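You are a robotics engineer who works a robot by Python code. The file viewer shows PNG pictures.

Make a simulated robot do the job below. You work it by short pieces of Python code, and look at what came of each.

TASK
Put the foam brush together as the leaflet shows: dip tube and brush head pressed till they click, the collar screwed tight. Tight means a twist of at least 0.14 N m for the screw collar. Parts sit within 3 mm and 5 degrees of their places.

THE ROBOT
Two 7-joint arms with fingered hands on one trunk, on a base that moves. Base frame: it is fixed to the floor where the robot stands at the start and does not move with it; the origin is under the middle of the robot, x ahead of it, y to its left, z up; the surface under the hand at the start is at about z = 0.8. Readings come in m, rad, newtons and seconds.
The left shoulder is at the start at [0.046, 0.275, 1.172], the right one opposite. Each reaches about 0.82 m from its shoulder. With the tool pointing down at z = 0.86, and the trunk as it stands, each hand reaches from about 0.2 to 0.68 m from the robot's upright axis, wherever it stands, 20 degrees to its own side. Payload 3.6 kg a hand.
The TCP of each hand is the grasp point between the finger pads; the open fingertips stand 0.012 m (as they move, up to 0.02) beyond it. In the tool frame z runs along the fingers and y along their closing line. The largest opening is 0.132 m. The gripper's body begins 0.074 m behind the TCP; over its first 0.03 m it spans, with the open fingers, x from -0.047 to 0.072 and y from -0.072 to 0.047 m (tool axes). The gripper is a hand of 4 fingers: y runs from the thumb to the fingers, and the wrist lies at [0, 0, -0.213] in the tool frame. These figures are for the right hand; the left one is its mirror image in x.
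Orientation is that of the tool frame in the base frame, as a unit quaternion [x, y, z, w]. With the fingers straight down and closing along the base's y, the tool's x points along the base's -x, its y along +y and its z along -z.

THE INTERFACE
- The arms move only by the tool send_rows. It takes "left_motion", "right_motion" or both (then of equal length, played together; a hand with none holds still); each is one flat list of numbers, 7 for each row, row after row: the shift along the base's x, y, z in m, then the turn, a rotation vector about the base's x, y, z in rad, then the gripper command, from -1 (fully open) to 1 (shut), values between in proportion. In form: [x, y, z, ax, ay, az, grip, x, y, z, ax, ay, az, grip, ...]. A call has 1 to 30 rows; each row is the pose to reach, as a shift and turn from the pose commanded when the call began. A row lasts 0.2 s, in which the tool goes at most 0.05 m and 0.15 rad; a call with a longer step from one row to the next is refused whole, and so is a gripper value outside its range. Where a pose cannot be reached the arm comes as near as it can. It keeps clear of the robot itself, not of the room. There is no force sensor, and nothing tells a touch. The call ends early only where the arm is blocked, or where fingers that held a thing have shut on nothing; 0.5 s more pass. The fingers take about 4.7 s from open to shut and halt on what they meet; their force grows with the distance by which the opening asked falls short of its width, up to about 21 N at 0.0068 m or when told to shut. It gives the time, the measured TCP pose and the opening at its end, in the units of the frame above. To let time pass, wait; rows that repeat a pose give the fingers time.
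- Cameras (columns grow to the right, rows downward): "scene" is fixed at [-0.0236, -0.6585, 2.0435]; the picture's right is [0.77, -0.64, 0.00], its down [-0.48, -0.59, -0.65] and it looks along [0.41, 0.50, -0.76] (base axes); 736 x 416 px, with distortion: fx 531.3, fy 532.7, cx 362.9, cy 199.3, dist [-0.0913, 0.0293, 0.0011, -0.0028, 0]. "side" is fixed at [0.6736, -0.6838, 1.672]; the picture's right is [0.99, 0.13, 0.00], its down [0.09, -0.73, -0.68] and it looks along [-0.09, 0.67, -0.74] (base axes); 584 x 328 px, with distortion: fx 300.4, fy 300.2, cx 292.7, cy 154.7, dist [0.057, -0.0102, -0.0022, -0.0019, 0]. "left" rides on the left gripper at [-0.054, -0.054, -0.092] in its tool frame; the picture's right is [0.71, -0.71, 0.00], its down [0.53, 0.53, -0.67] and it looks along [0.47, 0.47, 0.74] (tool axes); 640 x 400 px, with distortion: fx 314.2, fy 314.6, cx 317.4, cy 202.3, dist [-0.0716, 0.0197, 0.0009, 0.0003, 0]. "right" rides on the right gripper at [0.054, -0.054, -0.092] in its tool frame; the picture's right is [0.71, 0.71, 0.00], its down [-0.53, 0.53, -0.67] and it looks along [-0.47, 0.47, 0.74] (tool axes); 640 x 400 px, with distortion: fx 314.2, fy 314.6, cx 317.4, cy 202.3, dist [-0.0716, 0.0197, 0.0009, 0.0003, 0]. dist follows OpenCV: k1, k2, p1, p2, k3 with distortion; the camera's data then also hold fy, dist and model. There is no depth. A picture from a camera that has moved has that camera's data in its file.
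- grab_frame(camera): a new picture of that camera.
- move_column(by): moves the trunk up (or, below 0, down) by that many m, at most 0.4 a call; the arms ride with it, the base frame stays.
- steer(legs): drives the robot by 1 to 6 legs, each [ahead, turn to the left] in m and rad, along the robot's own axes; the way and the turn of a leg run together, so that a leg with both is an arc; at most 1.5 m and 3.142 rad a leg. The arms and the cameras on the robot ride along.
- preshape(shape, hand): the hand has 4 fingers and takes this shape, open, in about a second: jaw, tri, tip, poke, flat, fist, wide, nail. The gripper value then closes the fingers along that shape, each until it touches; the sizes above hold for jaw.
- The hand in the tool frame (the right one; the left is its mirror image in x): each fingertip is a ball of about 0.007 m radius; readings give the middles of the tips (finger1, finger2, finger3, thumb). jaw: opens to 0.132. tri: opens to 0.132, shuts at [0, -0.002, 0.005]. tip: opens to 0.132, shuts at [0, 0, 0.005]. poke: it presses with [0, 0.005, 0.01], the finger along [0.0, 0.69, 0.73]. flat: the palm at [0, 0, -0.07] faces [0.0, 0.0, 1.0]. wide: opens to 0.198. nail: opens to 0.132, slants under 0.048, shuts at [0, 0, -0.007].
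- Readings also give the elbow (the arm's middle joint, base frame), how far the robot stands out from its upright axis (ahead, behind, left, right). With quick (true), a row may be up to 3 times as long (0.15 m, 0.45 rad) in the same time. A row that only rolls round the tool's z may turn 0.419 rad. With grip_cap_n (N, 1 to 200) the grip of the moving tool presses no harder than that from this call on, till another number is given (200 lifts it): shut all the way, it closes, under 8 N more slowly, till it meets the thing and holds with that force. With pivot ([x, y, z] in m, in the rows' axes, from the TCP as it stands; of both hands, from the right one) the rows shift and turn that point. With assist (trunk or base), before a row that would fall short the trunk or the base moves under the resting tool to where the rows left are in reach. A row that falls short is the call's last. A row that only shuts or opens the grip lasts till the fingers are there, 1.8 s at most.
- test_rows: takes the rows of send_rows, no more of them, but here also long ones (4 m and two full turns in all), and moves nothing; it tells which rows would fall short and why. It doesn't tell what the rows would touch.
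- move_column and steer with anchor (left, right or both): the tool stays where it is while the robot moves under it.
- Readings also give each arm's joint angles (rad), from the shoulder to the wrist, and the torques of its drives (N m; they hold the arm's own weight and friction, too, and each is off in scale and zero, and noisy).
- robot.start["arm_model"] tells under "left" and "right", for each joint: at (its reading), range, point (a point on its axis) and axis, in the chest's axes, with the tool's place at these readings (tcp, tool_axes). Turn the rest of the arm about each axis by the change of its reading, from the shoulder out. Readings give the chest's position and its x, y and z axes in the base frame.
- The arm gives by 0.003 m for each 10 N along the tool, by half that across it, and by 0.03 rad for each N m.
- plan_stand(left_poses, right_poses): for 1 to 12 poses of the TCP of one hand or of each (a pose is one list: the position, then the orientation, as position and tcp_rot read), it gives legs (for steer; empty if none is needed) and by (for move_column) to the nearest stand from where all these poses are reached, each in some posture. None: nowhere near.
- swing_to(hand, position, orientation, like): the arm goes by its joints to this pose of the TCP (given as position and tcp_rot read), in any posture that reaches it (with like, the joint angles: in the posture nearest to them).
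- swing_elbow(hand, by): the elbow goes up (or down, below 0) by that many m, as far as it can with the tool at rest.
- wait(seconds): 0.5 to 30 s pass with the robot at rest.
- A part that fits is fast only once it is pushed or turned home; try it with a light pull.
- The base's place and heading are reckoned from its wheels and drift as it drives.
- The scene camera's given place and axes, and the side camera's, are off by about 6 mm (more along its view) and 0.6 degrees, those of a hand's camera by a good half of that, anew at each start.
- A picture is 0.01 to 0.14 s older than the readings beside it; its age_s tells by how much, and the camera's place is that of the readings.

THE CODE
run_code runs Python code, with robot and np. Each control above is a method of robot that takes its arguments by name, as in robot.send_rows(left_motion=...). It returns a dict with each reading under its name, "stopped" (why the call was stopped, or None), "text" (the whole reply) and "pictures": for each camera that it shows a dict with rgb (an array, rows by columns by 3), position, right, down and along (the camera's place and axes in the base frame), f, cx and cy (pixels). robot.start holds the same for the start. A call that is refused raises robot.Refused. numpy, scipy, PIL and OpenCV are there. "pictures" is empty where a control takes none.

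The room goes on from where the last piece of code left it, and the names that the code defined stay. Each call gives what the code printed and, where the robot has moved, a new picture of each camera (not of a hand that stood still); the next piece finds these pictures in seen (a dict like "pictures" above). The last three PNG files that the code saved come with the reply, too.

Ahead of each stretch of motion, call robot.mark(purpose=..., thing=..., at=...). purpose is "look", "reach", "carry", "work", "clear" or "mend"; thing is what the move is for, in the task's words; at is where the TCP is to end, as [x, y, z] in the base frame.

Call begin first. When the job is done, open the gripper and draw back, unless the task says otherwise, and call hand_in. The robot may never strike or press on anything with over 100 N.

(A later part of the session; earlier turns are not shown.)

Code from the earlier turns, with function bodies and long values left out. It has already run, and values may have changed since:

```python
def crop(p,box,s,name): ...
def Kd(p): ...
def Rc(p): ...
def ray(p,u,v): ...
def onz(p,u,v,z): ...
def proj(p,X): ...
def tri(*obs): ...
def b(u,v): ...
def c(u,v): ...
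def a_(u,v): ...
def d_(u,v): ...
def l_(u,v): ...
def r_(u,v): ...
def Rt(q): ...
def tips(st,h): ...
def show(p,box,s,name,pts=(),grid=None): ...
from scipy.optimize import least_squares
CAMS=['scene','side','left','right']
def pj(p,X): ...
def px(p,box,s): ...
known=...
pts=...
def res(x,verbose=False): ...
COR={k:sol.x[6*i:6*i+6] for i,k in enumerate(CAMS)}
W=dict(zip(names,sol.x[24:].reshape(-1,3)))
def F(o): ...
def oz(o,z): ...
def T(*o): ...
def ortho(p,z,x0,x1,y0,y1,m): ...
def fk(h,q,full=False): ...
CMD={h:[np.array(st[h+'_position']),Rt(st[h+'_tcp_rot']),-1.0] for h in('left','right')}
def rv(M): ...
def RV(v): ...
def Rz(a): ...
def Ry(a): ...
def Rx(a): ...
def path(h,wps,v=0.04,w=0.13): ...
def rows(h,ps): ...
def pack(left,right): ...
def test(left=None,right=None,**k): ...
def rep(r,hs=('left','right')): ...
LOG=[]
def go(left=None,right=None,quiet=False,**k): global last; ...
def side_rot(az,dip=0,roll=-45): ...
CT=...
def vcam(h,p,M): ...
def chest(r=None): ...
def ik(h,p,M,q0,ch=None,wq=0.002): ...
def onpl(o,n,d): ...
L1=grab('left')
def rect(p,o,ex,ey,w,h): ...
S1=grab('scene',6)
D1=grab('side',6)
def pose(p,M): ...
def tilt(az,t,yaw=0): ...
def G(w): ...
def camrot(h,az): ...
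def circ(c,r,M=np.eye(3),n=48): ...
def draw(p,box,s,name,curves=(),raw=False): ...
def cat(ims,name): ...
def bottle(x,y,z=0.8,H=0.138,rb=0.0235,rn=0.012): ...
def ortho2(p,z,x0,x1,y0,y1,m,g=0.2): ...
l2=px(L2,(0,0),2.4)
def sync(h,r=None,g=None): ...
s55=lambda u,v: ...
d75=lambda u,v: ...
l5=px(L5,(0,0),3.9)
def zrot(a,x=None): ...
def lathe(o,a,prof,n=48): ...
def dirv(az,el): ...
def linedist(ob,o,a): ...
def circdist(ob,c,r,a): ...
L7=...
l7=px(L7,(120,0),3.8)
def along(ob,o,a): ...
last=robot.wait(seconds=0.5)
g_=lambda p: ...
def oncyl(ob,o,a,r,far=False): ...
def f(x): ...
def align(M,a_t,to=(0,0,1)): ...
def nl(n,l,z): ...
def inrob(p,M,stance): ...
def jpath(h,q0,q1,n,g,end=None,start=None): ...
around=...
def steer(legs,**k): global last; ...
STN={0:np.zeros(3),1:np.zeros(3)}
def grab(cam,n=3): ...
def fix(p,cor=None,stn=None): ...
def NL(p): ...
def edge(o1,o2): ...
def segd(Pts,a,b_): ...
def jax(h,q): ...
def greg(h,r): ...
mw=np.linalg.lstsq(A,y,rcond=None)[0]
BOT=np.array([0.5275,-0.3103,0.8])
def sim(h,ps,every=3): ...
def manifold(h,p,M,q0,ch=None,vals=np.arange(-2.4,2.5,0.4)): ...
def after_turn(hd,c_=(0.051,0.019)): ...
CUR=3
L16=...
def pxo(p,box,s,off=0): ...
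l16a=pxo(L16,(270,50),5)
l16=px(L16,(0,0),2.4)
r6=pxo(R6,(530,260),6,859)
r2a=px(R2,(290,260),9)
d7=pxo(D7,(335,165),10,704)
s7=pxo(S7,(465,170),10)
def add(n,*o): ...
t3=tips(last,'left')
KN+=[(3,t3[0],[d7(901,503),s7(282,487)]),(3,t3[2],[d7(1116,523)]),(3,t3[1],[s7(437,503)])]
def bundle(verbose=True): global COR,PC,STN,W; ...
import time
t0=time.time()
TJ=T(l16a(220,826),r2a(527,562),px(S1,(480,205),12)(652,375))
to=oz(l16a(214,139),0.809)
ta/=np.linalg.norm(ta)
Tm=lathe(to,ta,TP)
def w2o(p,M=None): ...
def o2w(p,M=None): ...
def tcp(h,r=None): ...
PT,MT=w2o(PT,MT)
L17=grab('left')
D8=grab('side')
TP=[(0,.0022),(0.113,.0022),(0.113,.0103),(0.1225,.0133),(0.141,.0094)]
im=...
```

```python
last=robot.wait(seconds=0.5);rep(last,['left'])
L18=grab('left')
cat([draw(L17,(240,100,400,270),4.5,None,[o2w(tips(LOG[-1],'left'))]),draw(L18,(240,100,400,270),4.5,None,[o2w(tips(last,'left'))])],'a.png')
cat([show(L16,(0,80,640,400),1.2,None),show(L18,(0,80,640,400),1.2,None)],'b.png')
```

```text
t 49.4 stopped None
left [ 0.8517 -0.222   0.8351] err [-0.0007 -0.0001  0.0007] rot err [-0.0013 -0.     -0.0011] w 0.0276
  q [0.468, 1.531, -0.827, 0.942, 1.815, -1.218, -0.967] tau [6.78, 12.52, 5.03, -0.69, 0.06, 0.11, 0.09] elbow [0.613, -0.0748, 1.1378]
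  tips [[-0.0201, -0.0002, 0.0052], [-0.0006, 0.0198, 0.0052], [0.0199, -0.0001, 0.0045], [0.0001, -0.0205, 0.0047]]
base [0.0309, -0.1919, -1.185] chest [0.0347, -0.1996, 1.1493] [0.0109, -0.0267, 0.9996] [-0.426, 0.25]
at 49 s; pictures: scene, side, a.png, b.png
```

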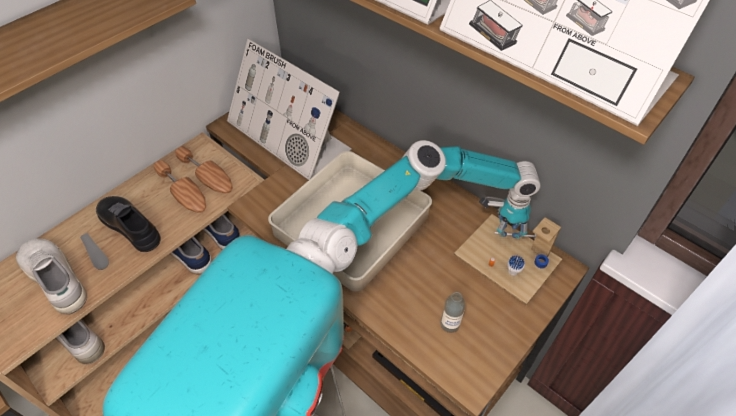

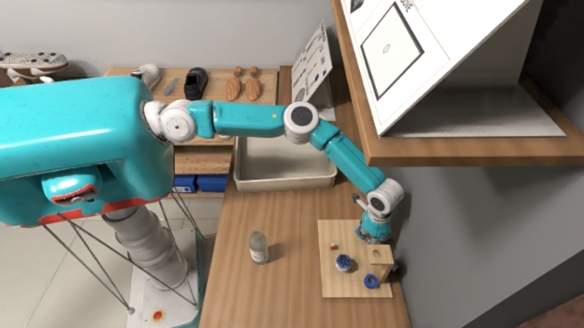

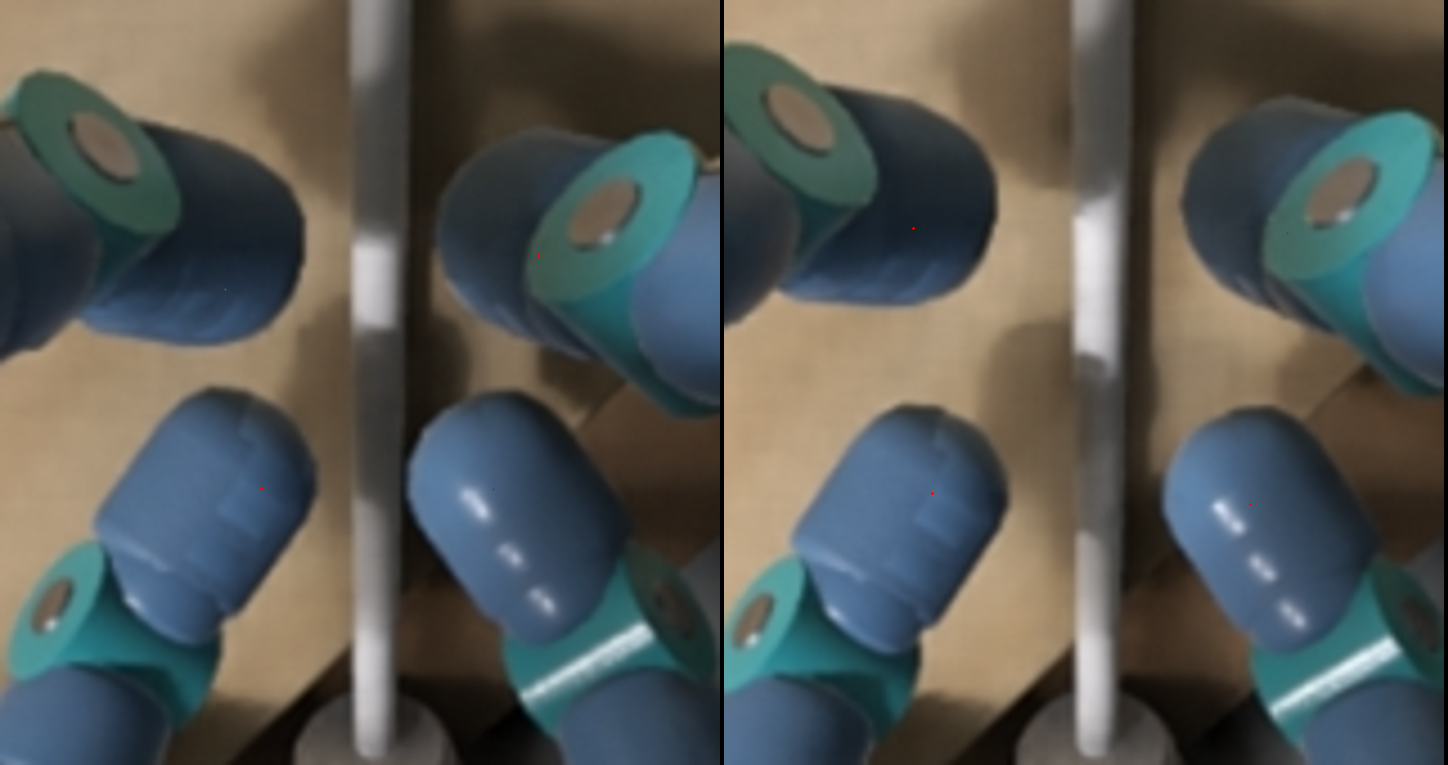

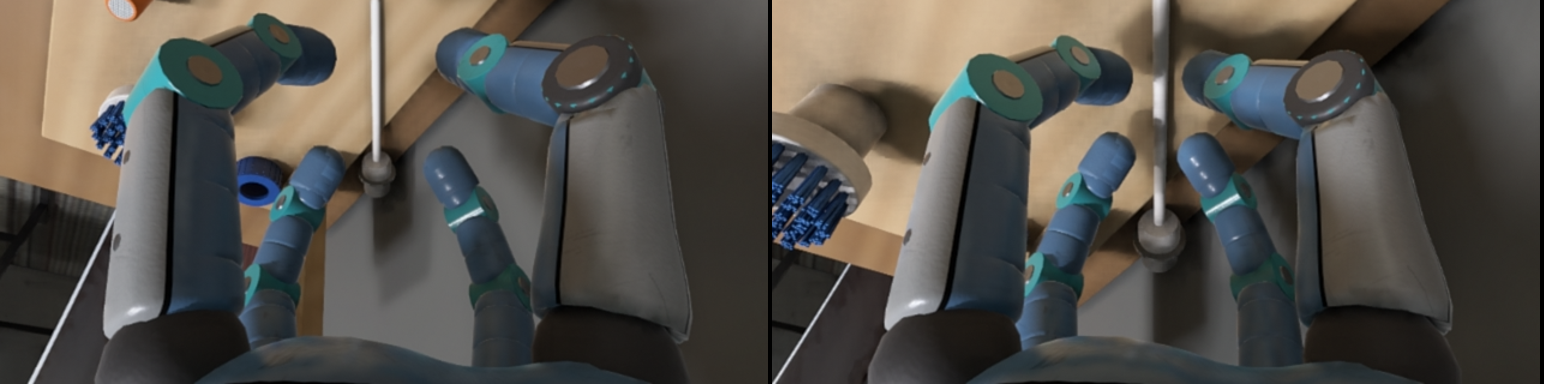

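```python
def force(h,r1,r0):
    G1,J=greg(h,r1);G0,_=greg(h,r0)
    e=(np.array(r1[h+'_joint torques'])-G1@mw)-(np.array(r0[h+'_joint torques'])-G0@mw)
    w_=np.array([1,1,1,1.3,3,3,3.]);f=-np.linalg.lstsq(J[:,:3]*w_[:,None],e*w_,rcond=None)[0]
    print('dtau',e.round(2),'force on tool',f.round(1),'Fz only',round(-(J[:,2]@e)/(J[:,2]@J[:,2]),1))
r0=last
PT2=PT+0.0012*dirv(42,0);PT2[2]=0.8168
go(left=path('left',[(PT2+[0,0,0.005],MT,None,-2),(PT2,MT,None,-2)]));force('left',last,r0)
L19=grab('left')
draw(L19,(200,60,440,330),4,'a.png',lathe(to,ta,TP)+[o2w(tips(last,'left')),[to+s_*ta for s_ in np.arange(0,.11,.01)]]);
```

```text
t 50.5 stopped None
left [ 0.8536 -0.2214  0.8203] err [ 0.0003 -0.0003  0.0035] rot err [-0.0013  0.      0.001 ] w 0.0275
  q [0.466, 1.494, -0.829, 0.899, 1.805, -1.204, -0.988] tau [5.47, 10.1, 3.47, -0.51, 0.03, 0.13, 0.08] elbow [0.6129, -0.0759, 1.127]
  tips [[-0.0201, -0.0002, 0.0052], [-0.0006, 0.0198, 0.0052], [0.0199, -0.0001, 0.0045], [0.0001, -0.0205, 0.0047]]
base [0.0309, -0.1919, -1.185] chest [0.0323, -0.1997, 1.1492] [0.0102, -0.0266, 0.9996] [-0.426, 0.25]
dtau [-1.39 -2.46 -1.39  0.12 -0.03  0.02 -0.01] force on tool [-0.4 -0.1  5.4] Fz only 5.3
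at 50 s; pictures: scene, left, side, a.png
```

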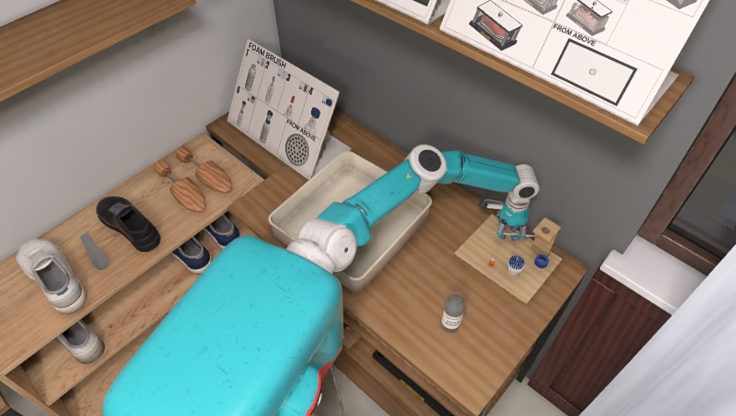

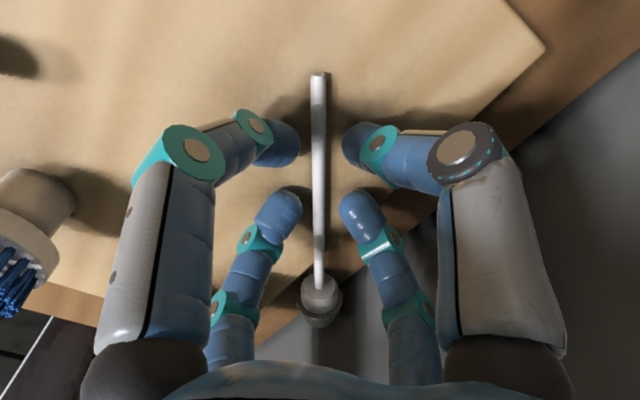

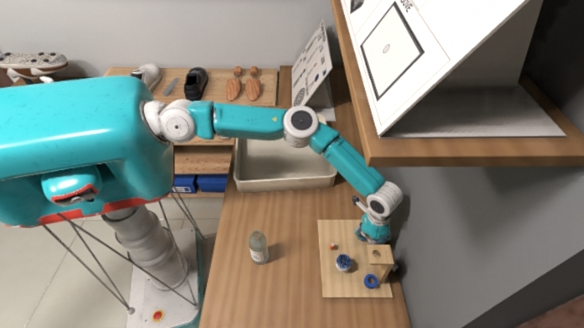

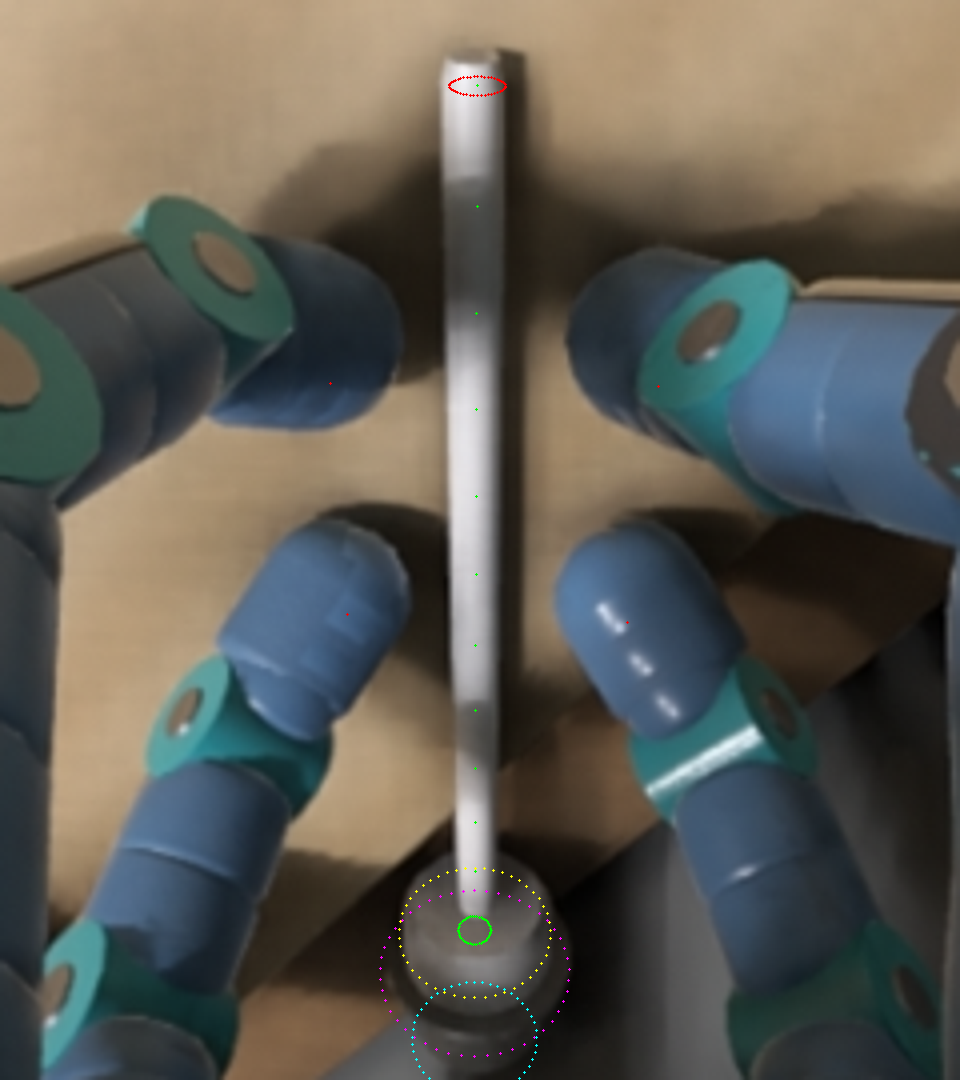

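```python
go(left=path('left',[(None,None,1,-1),(None,None,1,-2)]),grip_cap_n=5);force('left',last,r0)
L20=grab('left')
cat([show(L19,(240,60,400,340),4,None),show(L20,(240,60,400,340),4,None)],'a.png')
```

```text
t 52.4 stopped None
left [ 0.8539 -0.2218  0.8203] err [ 0.0006 -0.0007  0.0035] rot err [-0.0013  0.      0.001 ] w 0.0042
  q [0.466, 1.496, -0.827, 0.901, 1.805, -1.201, -0.986] tau [5.02, 10.39, 2.96, -0.43, -0.01, -0.13, 0.08] elbow [0.6164, -0.0773, 1.1259]
  tips [[-0.0081, -0.0003, 0.0038], [0.0005, 0.0079, 0.0056], [0.0083, -0.0004, 0.0051], [-0.0005, -0.0067, 0.0047]]
base [0.0309, -0.1919, -1.184] chest [0.0325, -0.1998, 1.1491] [0.0105, -0.0267, 0.9996] [-0.426, 0.25]
dtau [-1.84 -2.17 -1.92  0.2  -0.07 -0.25 -0.01] force on tool [ 0.6 -1.1  5.1] Fz only 5.6
at 52 s; pictures: scene, left, side, a.png
```

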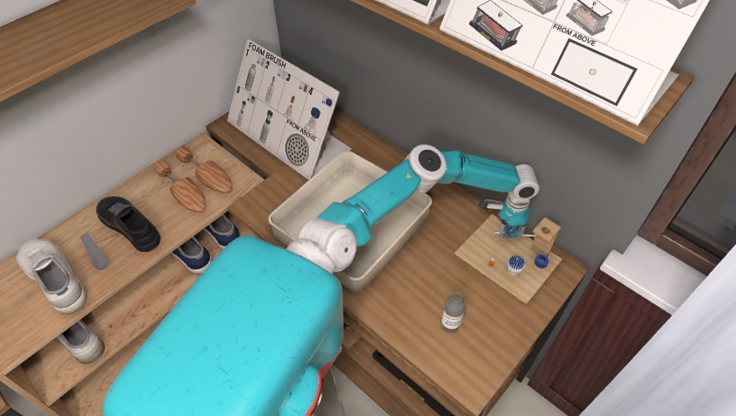

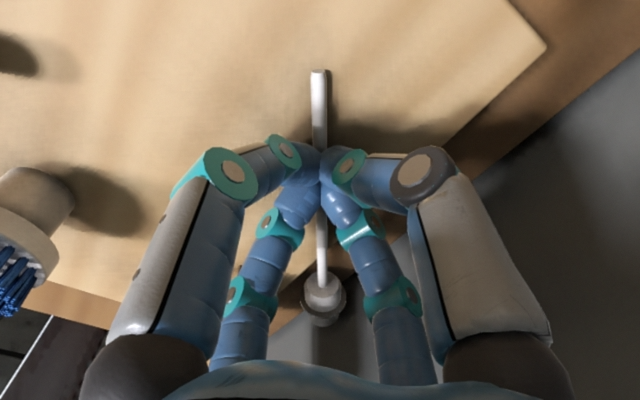

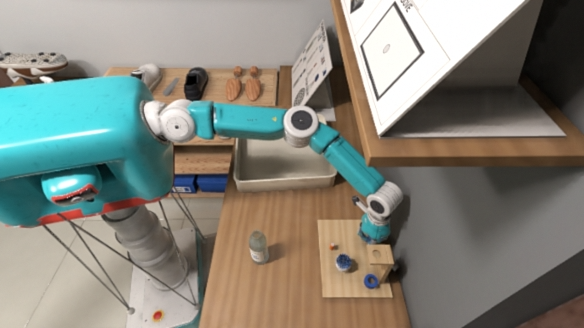

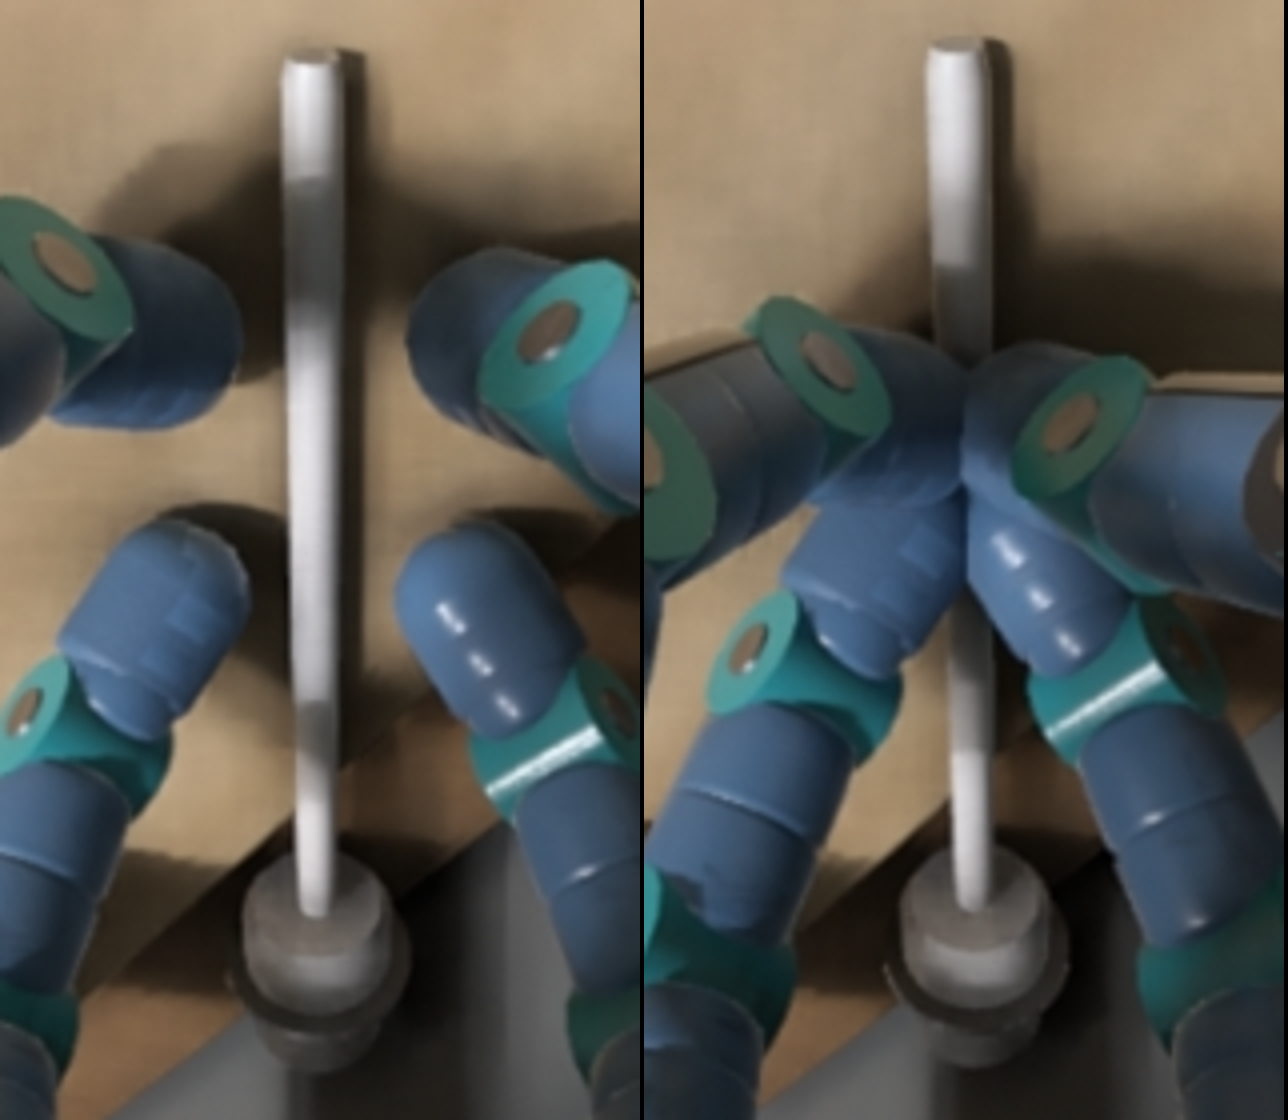

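```python
robot.mark(purpose='carry',thing='dip tube',at=[0.5275,-0.3103,0.965])
p0=CMD['left'][0].copy()
go(left=path('left',[(p0+[0,0,0.005],None,1,-1),(p0+[-0.006,0.003,0.014],None,1,-2)]))
L21=grab('left')
cat([show(L20,(240,40,400,340),4,None),show(L21,(240,40,400,340),4,None)],'a.png')
```

```text
t 53.5 stopped None
left [ 0.8471 -0.2182  0.8322] err [-0.0002 -0.0001  0.0014] rot err [-0.0014 -0.002   0.001 ] w 0.0042
  q [0.433, 1.546, -0.817, 0.979, 1.824, -1.197, -0.953] tau [6.41, 12.53, 5.31, -0.65, 0.14, 0.18, 0.1] elbow [0.6151, -0.0671, 1.1414]
  tips [[-0.0081, 0.0001, 0.0046], [0.0001, 0.0073, 0.0051], [0.0083, -0.0004, 0.0051], [-0.0005, -0.0067, 0.0047]]
base [0.0309, -0.1919, -1.184] chest [0.0338, -0.1996, 1.1489] [0.011, -0.0268, 0.9996] [-0.426, 0.25]
at 53 s; pictures: scene, left, side, a.png
```

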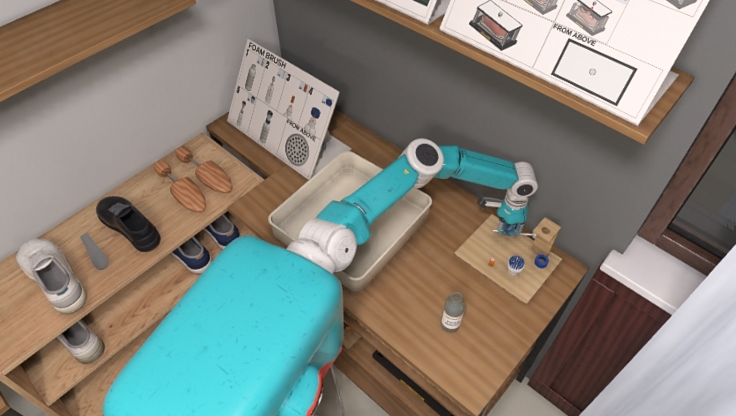

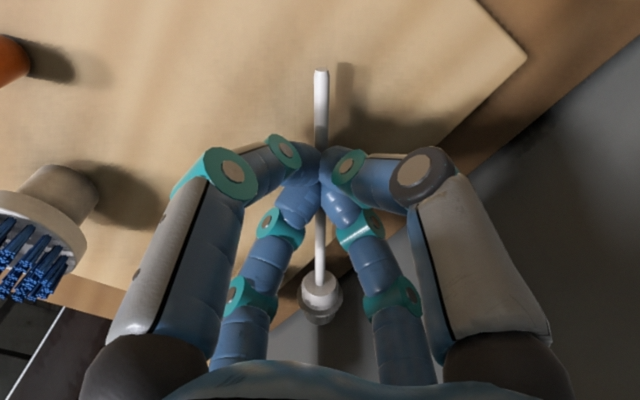

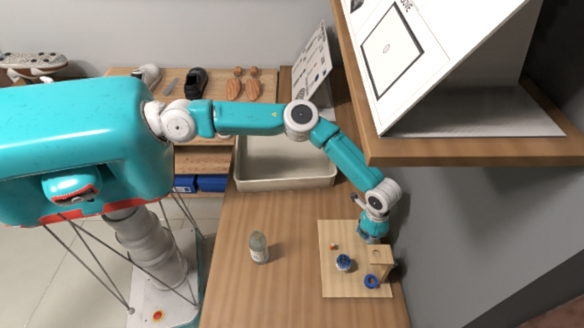

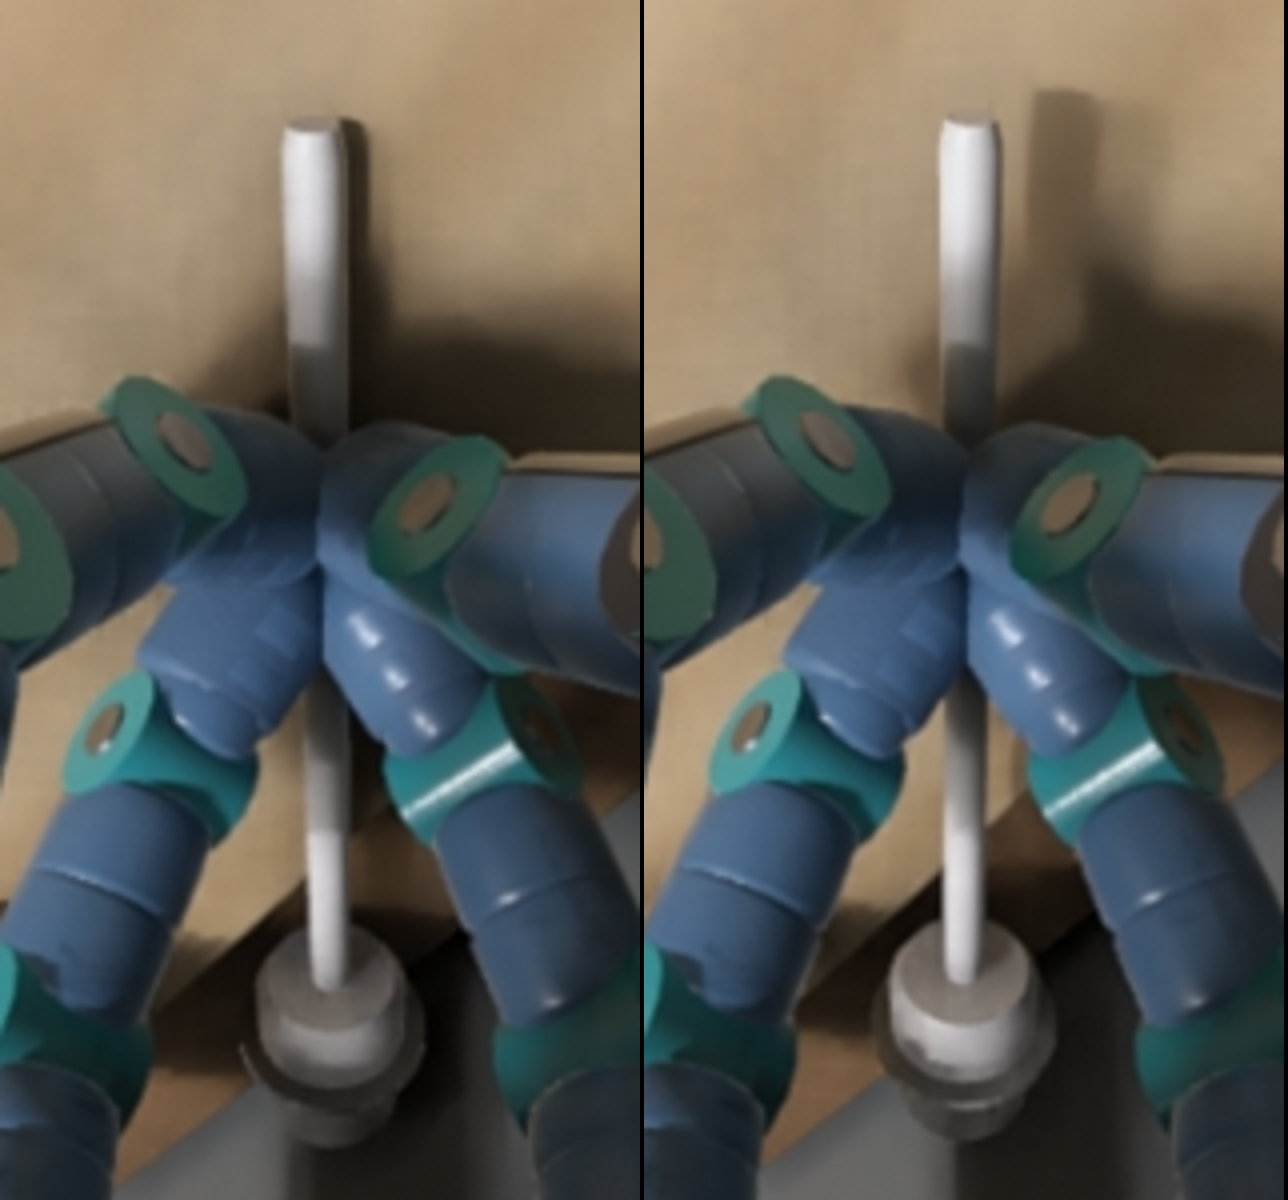

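```python
go(left=path('left',[([0.815,-0.184,0.85],None,1,0.02),([0.745,-0.15,0.925],None,1,0.03)]))
L22=grab('left');D9=grab('side');S8=grab('scene');R8=grab('right')
cat([show(L21,(240,40,400,340),3,None),show(L22,(240,40,400,340),3,None)],'a.png')
show(D9,(0,90,230,328),4,'b.png');
```

```text
t 55.9 stopped None
left [ 0.7437 -0.1512  0.9272] err [-0.0013 -0.0012  0.0022] rot err [-0.0014 -0.002   0.001 ] w 0.0042
  q [0.166, 2.211, -0.99, 1.707, 2.325, -0.82, -0.949] tau [2.95, 10.55, 4.0, -2.62, -0.01, 0.0, 0.12] elbow [0.5491, -0.0214, 1.3167]
  tips [[-0.0081, 0.0001, 0.0046], [0.0001, 0.0073, 0.0051], [0.0083, -0.0004, 0.0051], [-0.0005, -0.0067, 0.0047]]
base [0.0309, -0.1919, -1.184] chest [0.0336, -0.1995, 1.1486] [0.0109, -0.0268, 0.9996] [-0.426, 0.25]
at 56 s; pictures: scene, left, side, a.png, b.png
```

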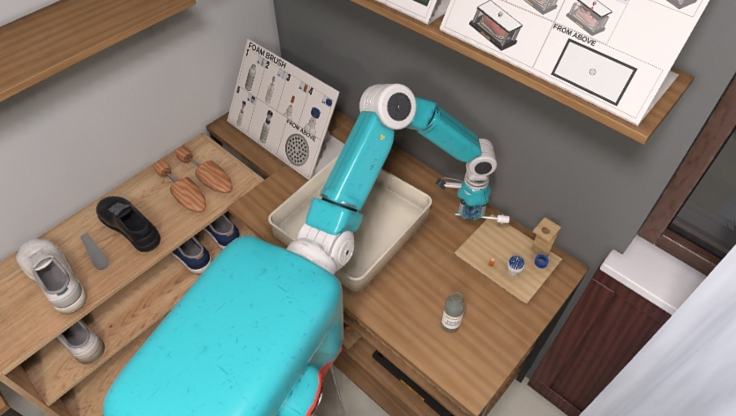

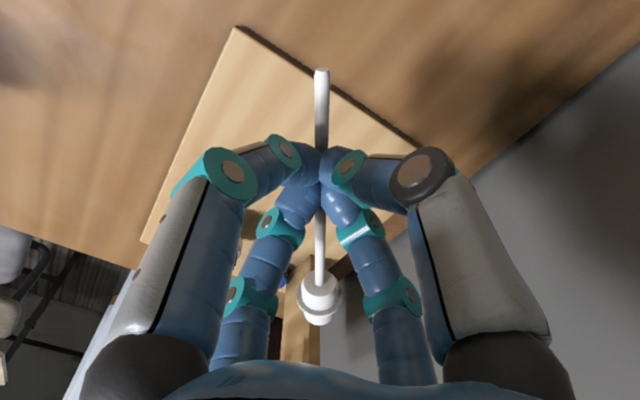

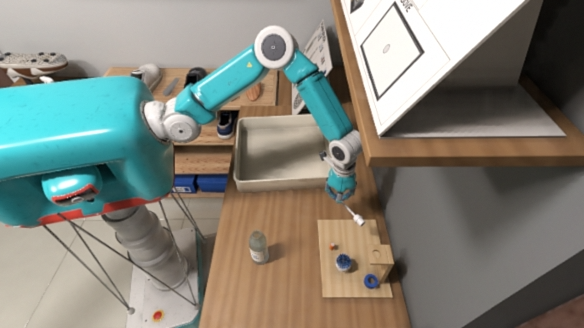

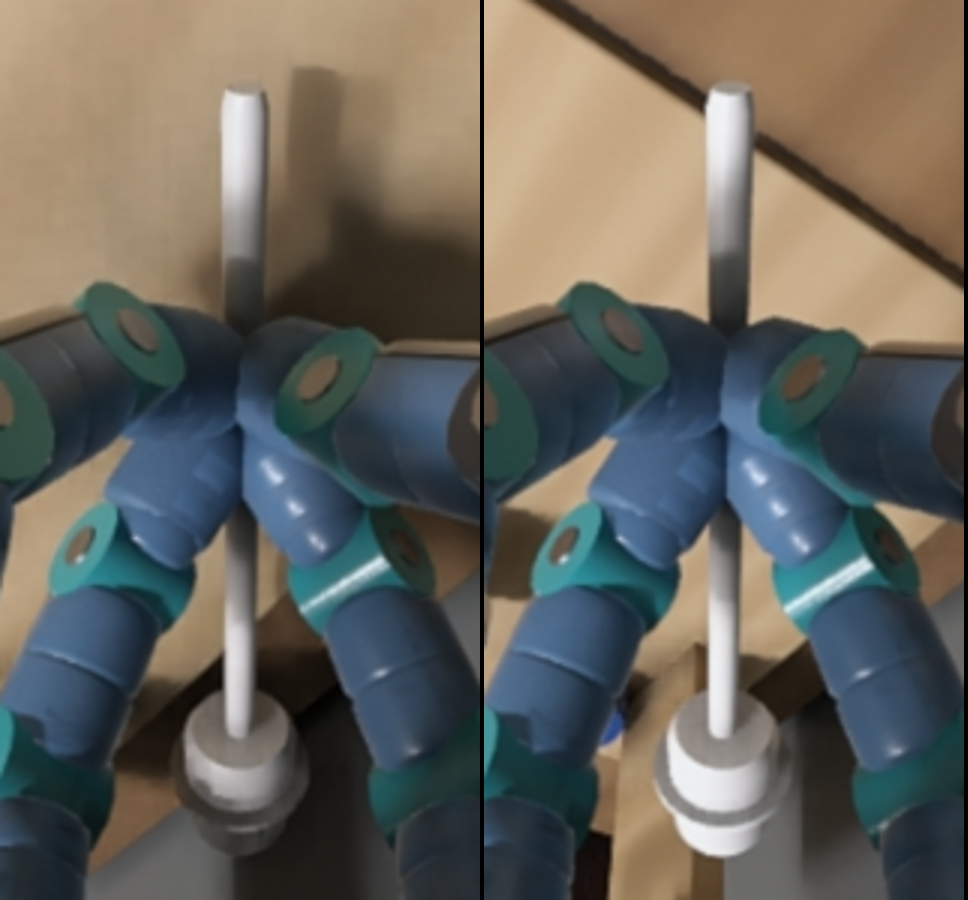

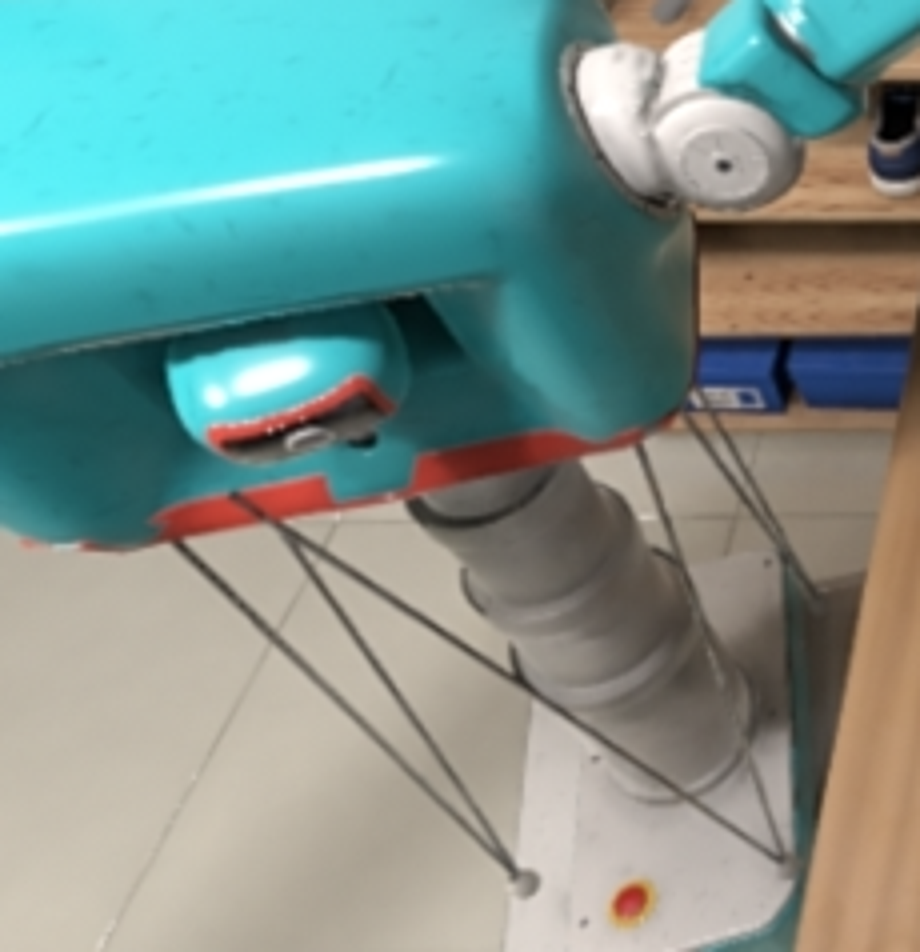

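```python
def okpose(h,p,M,s_):
    r=robot.plan_stand(**{h+'_poses':[pose(*inrob(p,M,s_))]})
    if r.get('legs') is None: return 'X'
    return ('.' if not r['by'] else '%+.1f'%r['by']) if len(r['legs'])==0 else 'X'
t0=time.time()
for n_,l_2,hd in [(0.0,-0.25,40),(0.03,-0.25,30),(0.045,-0.25,24),(0.075,-0.25,16),(0.1,-0.25,8),(0.045,-0.30,24),(0.045,-0.2,24),(0.075,-0.30,16)]:
    s_=(*nl(n_,l_2,0)[:2],hd)
    print(n_,l_2,hd,'L',[okpose('left',BOT+[0,0,0.062],side_rot(az,4,135),s_) for az in(-10,-20,-30,-40)],'Lh',[okpose('left',BOT+[0,0,0.19],side_rot(az,4,225),s_) for az in(-10,-20,-30,-40)],
      'R',okpose('right',[0.77,-0.3135,0.83],camrot('right',-100),s_),okpose('right',[0.848,-0.345,0.82],tilt(55,36,30),s_))
print(time.time()-t0)
```

```text
0.0 -0.25 40 L ['X', 'X', 'X', 'X'] Lh ['X', 'X', 'X', 'X'] R X X
0.03 -0.25 30 L ['X', 'X', '-0.1', '-0.1'] Lh ['X', 'X', '.', '.'] R X X
0.045 -0.25 24 L ['X', '-0.1', '-0.1', '-0.1'] Lh ['X', '.', '.', '.'] R X X
0.075 -0.25 16 L ['-0.1', '.', '.', '.'] Lh ['.', '.', '.', '.'] R X X
0.1 -0.25 8 L ['.', '.', '.', '.'] Lh ['.', '.', '.', '.'] R X X
0.045 -0.3 24 L ['-0.1', '.', '.', '.'] Lh ['.', '.', '.', '.'] R X X
0.045 -0.2 24 L ['X', 'X', '-0.1', '-0.1'] Lh ['X', 'X', '.', '.'] R X X
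0.075 -0.3 16 L ['.', '.', '.', '.'] Lh ['.', '.', '.', '.'] R X X
26.626288175582886
at 56 s; pictures: scene, side
```

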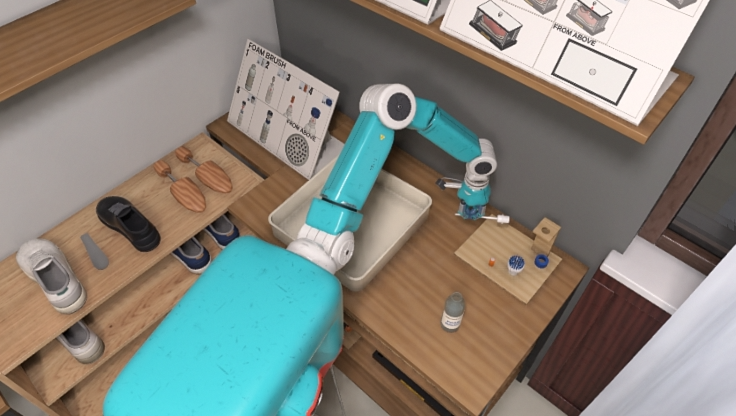

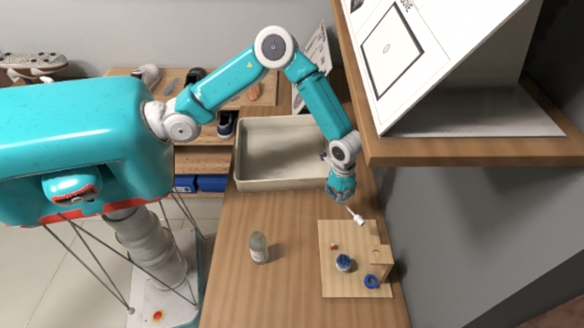

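```python
def tpath(h,s_,wps):
    ps=path(h,[(*inrob(p,M,s_),None,-2) for p,M in wps]);t=test(**{h:ps})['text'].split('\n')[0];return t[:200]
HO=(BOT+[0,0,0.27],camrot('right',-100))
for n_,l_2,hd in [(0.045,-0.25,24),(0.075,-0.25,16),(0.09,-0.25,12),(0.1,-0.25,8)]:
    s_=(*nl(n_,l_2,0)[:2],hd);print(n_,l_2,hd)
    print(' orange',tpath('right',s_,[HO,([0.7384,-0.2587,0.83],camrot('right',-110))]))
    print(' brush',tpath('right',s_,[HO,([0.77,-0.3135,0.835],camrot('right',-110))]))
    print(' collar',tpath('right',s_,[HO,([0.848,-0.345,0.82],tilt(50,36,25))]))
    print(' collar',tpath('right',s_,[HO,([0.848,-0.345,0.82],tilt(40,42,25))]))
```

```text
0.045 -0.25 24
 orange every row is in reach
 brush every row is in reach
 collar every row is in reach
 collar every row is in reach
0.075 -0.25 16
 orange every row is in reach
 brush every row is in reach
 collar every row is in reach
 collar every row is in reach
0.09 -0.25 12
 orange every row is in reach
 brush every row is in reach
 collar every row is in reach
 collar every row is in reach
0.1 -0.25 8
 orange every row is in reach
 brush every row is in reach
 collar every row is in reach
 collar every row is in reach
at 56 s; pictures: scene, side
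```

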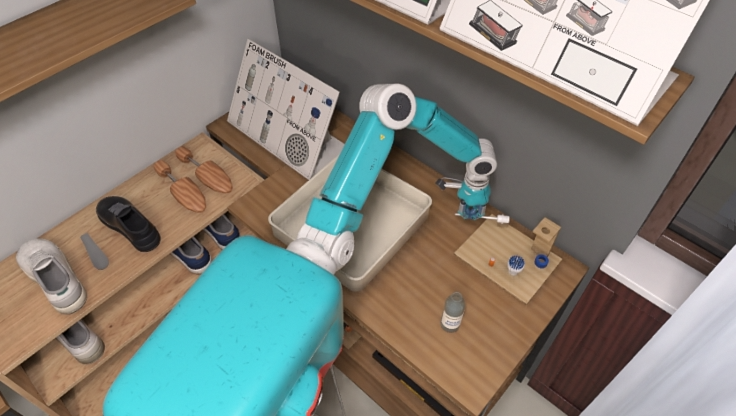

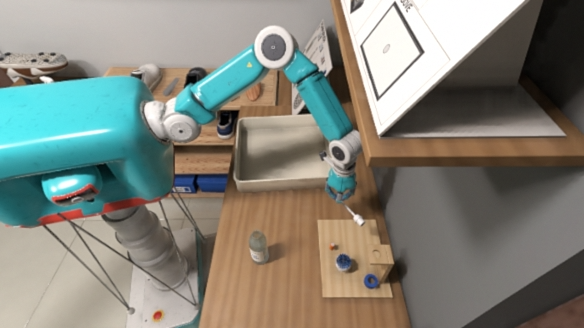

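```python
robot.mark(purpose='carry',thing='dip tube',at=[0.5275,-0.3103,0.965])
steer([[0.0,float(np.radians(32))]],anchor='left')
CUR=4;STN[4]=STN[3].copy();sync('left');sync('right')
print(NL(np.array([*last['robot x, y, heading'][:2],0])))
L23=grab('left');R9=grab('right')
cat([show(L22,(240,40,400,340),3,None),show(L23,(240,40,400,340),3,None)],'a.png')
```

```text
t 61.2 stopped None
left [ 0.7436 -0.1496  0.9251] err [-0.0014  0.0004  0.0001] rot err [-0.0055 -0.0038  0.007 ] w 0.0042
  q [1.042, 1.058, -0.74, 1.086, 1.321, -1.665, -0.838] tau [14.76, 7.54, 5.88, 1.8, 0.07, 0.19, 0.1] elbow [0.5181, 0.038, 1.1153]
  tips [[-0.0081, 0.0001, 0.0046], [0.0001, 0.0073, 0.0051], [0.0083, -0.0004, 0.0051], [-0.0005, -0.0067, 0.0047]]
right [ 0.2154 -0.663   1.134 ] err [ 0.013   0.0251 -0.0003] rot err [0.001  0.0007 0.0032] w 0.1321
  q [1.489, 1.059, -0.792, 1.794, -1.312, 2.007, 2.702] tau [13.51, 3.69, 5.49, -0.78, -0.02, 0.06, -0.1] elbow [-0.0237, -0.766, 1.2224]
  tips [[0.072, 0.0003, 0.0047], [-0.0003, 0.0716, 0.0056], [-0.072, -0.0005, 0.0049], [-0.0004, -0.0727, 0.0046]]
base [0.0159, -0.217, -0.621] chest [0.0207, -0.2211, 1.1487] [0.0238, -0.017, 0.9996] [-0.426, 0.25]
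[-0.0141 -0.2171  0.    ]
at 61 s; pictures: scene, right, side, a.png
```

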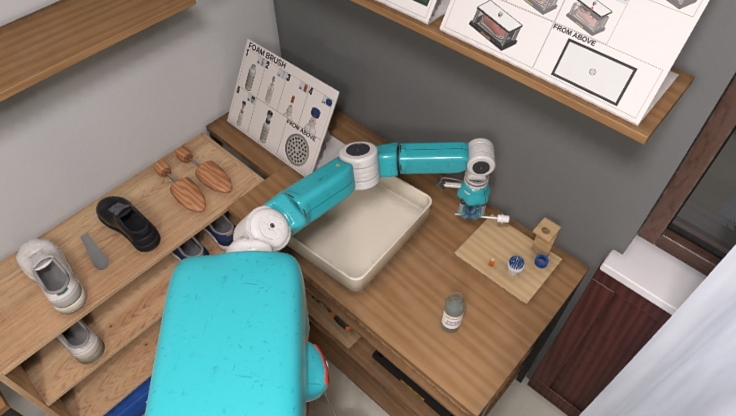

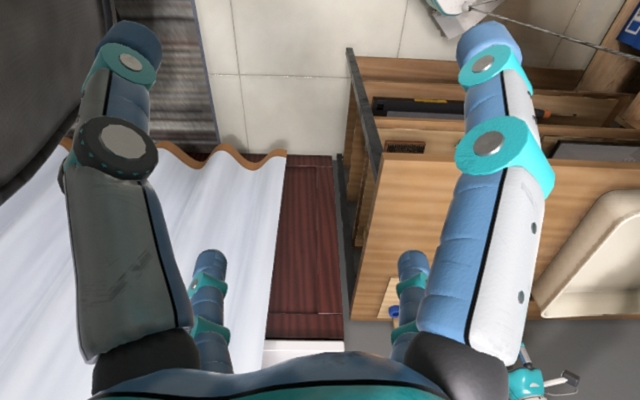

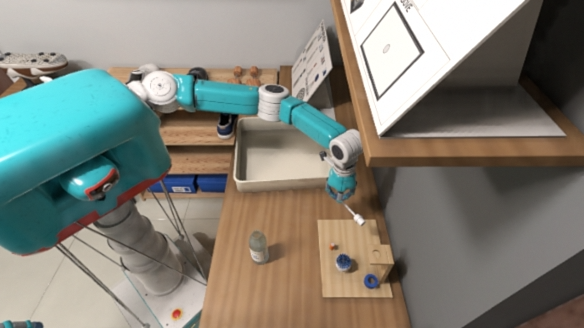

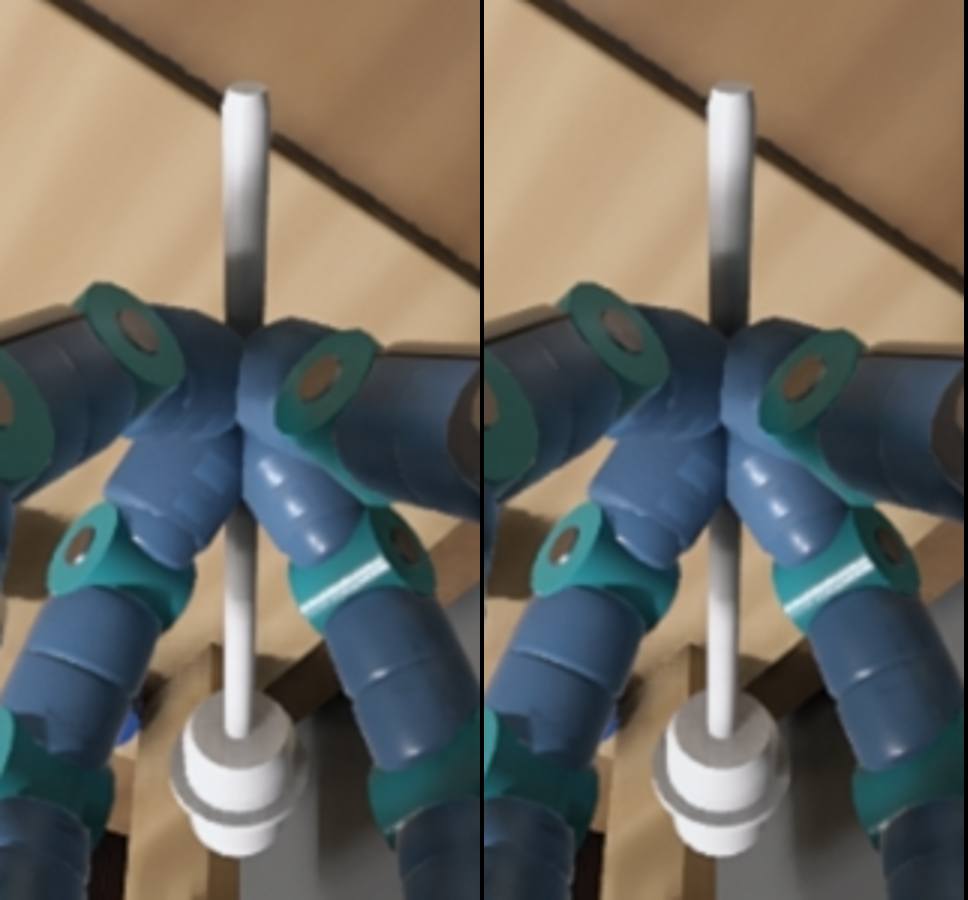

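```python
cat([show(L22,(290,260,350,335),12,None),show(L22,(300,55,345,100),10,None)],'a.png')
l22=px(L22,(240,40),3)
p_,M_=tcp('left',L22['state'])
to_t=Rt(L19['state']['left_tcp_rot']).T@(to-np.array(L19['state']['left_position'])-[-0.0002+0.0003,-0.0007+0.0012,0]);ta_t=Rt(L19['state']['left_tcp_rot']).T@ta;print(to_t,ta_t)
def tube_w(r):
    p,M=o2w(*tcp('left',r));return p+M@to_t,M@ta_t
Tm=lathe(*tube_w(L22['state']),TP);X=tube_w(L22['state'])[0]+0.12*ta
cat([draw(S8,around(S8,X,20,14),16,None,Tm),draw(D9,around(D9,X,16,14),16,None,Tm)],'b.png')
wps=[([0.70,-0.17,0.975],side_rot(-38,50,225),1),([0.64,-0.20,1.0],side_rot(-25,2,225),1)]
ps=path('left',wps);sim('left',ps);print(test(left=ps)['text'])
s_=(0.116,-0.256,14)
ps=path('left',[w+(-3,) for w in wps]+[(*inrob([0.64,-0.20,1.0],side_rot(-25,2,225),s_),1,-5),(*inrob(BOT+[0,0,0.16],side_rot(-25,2,225),s_),1,-5),(*inrob(BOT+[-0.03,0.015,0.12],side_rot(-25,2,180),s_),1,-5),(*inrob(BOT+[0,0,0.062],side_rot(-25,4,135),s_),1,-5)]);sim('left',ps);print(test(left=ps)['text'])
```

```text
[-0.0281 -0.0263  0.0106] [ 0.7071  0.7062 -0.0359]
[ 0.95  1.13 -0.68  1.28  1.33 -1.58 -0.72] 0.0 elbow [0.511 0.069 1.11 ] wrist [ 0.715 -0.133  1.144]
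[ 0.7   1.31 -0.51  1.71  1.25 -1.28 -0.41] 0.0 elbow [0.482 0.139 1.11 ] wrist [ 0.64  -0.101  1.148]
[ 0.42  1.37 -0.35  2.03  0.9  -1.03 -0.03] 0.0 elbow [0.452 0.181 1.1  ] wrist [ 0.565 -0.084  1.124]
[ 0.19  1.17 -0.24  2.24  0.24 -1.03  0.26] 0.0 elbow [0.42  0.187 1.028] wrist [ 0.495 -0.089  1.071]
[ 0.07  0.86 -0.28  2.29 -0.44 -0.97  0.39] 0.0 elbow [0.368 0.16  0.94 ] wrist [ 0.447 -0.11   1.007]
every row is in reach
left fingertips at the last pose, as now bent (base frame): [[0.643, -0.206, 0.995], [0.643, -0.206, 1.005], [0.648, -0.196, 1.006], [0.646, -0.196, 0.995]]
[ 0.87  1.2  -0.62  1.44  1.32 -1.49 -0.61] 0.0 elbow [0.502 0.095 1.108] wrist [ 0.69  -0.121  1.148]
[ 0.28  1.26 -0.23  2.14  0.61 -1.05  0.08] 0.0 elbow [0.436 0.186 1.06 ] wrist [ 0.532 -0.084  1.102]
[ 0.16  0.71 -0.4   2.31 -0.42 -0.94  0.24] 0.0 elbow [0.368 0.115 0.911] wrist [ 0.417 -0.154  1.007]
[ 0.55  0.39 -0.78  2.03 -0.32 -0.8   0.11] 0.0 elbow [ 0.397 -0.044  0.904] wrist [ 0.356 -0.311  1.007]
[ 0.59  0.16 -0.94  1.89 -0.41 -0.76  0.09] 0.0 elbow [ 0.357 -0.108  0.894] wrist [ 0.279 -0.369  0.991]
[ 0.43 -0.   -1.1   1.89 -0.67 -0.83  0.11] 0.0 elbow [ 0.288 -0.11   0.866] wrist [ 0.185 -0.36   0.967]
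[ 0.51  0.11 -1.24  1.92 -0.76 -0.92 -0.13] 0.0 elbow [ 0.324 -0.099  0.875] wrist [ 0.18  -0.341  0.943]
[ 0.6   0.17 -1.37  1.88 -0.81 -0.99 -0.4 ] 0.0 elbow [ 0.352 -0.104  0.89 ] wrist [ 0.179 -0.334  0.917]
[ 0.73  0.15 -1.48  1.72 -0.82 -1.02 -0.66] 0.0 elbow [ 0.368 -0.132  0.911] wrist [ 0.184 -0.354  0.887]
[ 0.77  0.13 -1.52  1.67 -0.82 -1.04 -0.75] 0.0 elbow [ 0.37  -0.142  0.918] wrist [ 0.185 -0.361  0.877]
every row is in reach
left fingertips at the last pose, as now bent (base frame): [[0.249, -0.567, 0.856], [0.239, -0.57, 0.857], [0.238, -0.571, 0.868], [0.248, -0.567, 0.867]]
at 61 s; pictures: scene, side, a.png, b.png
```

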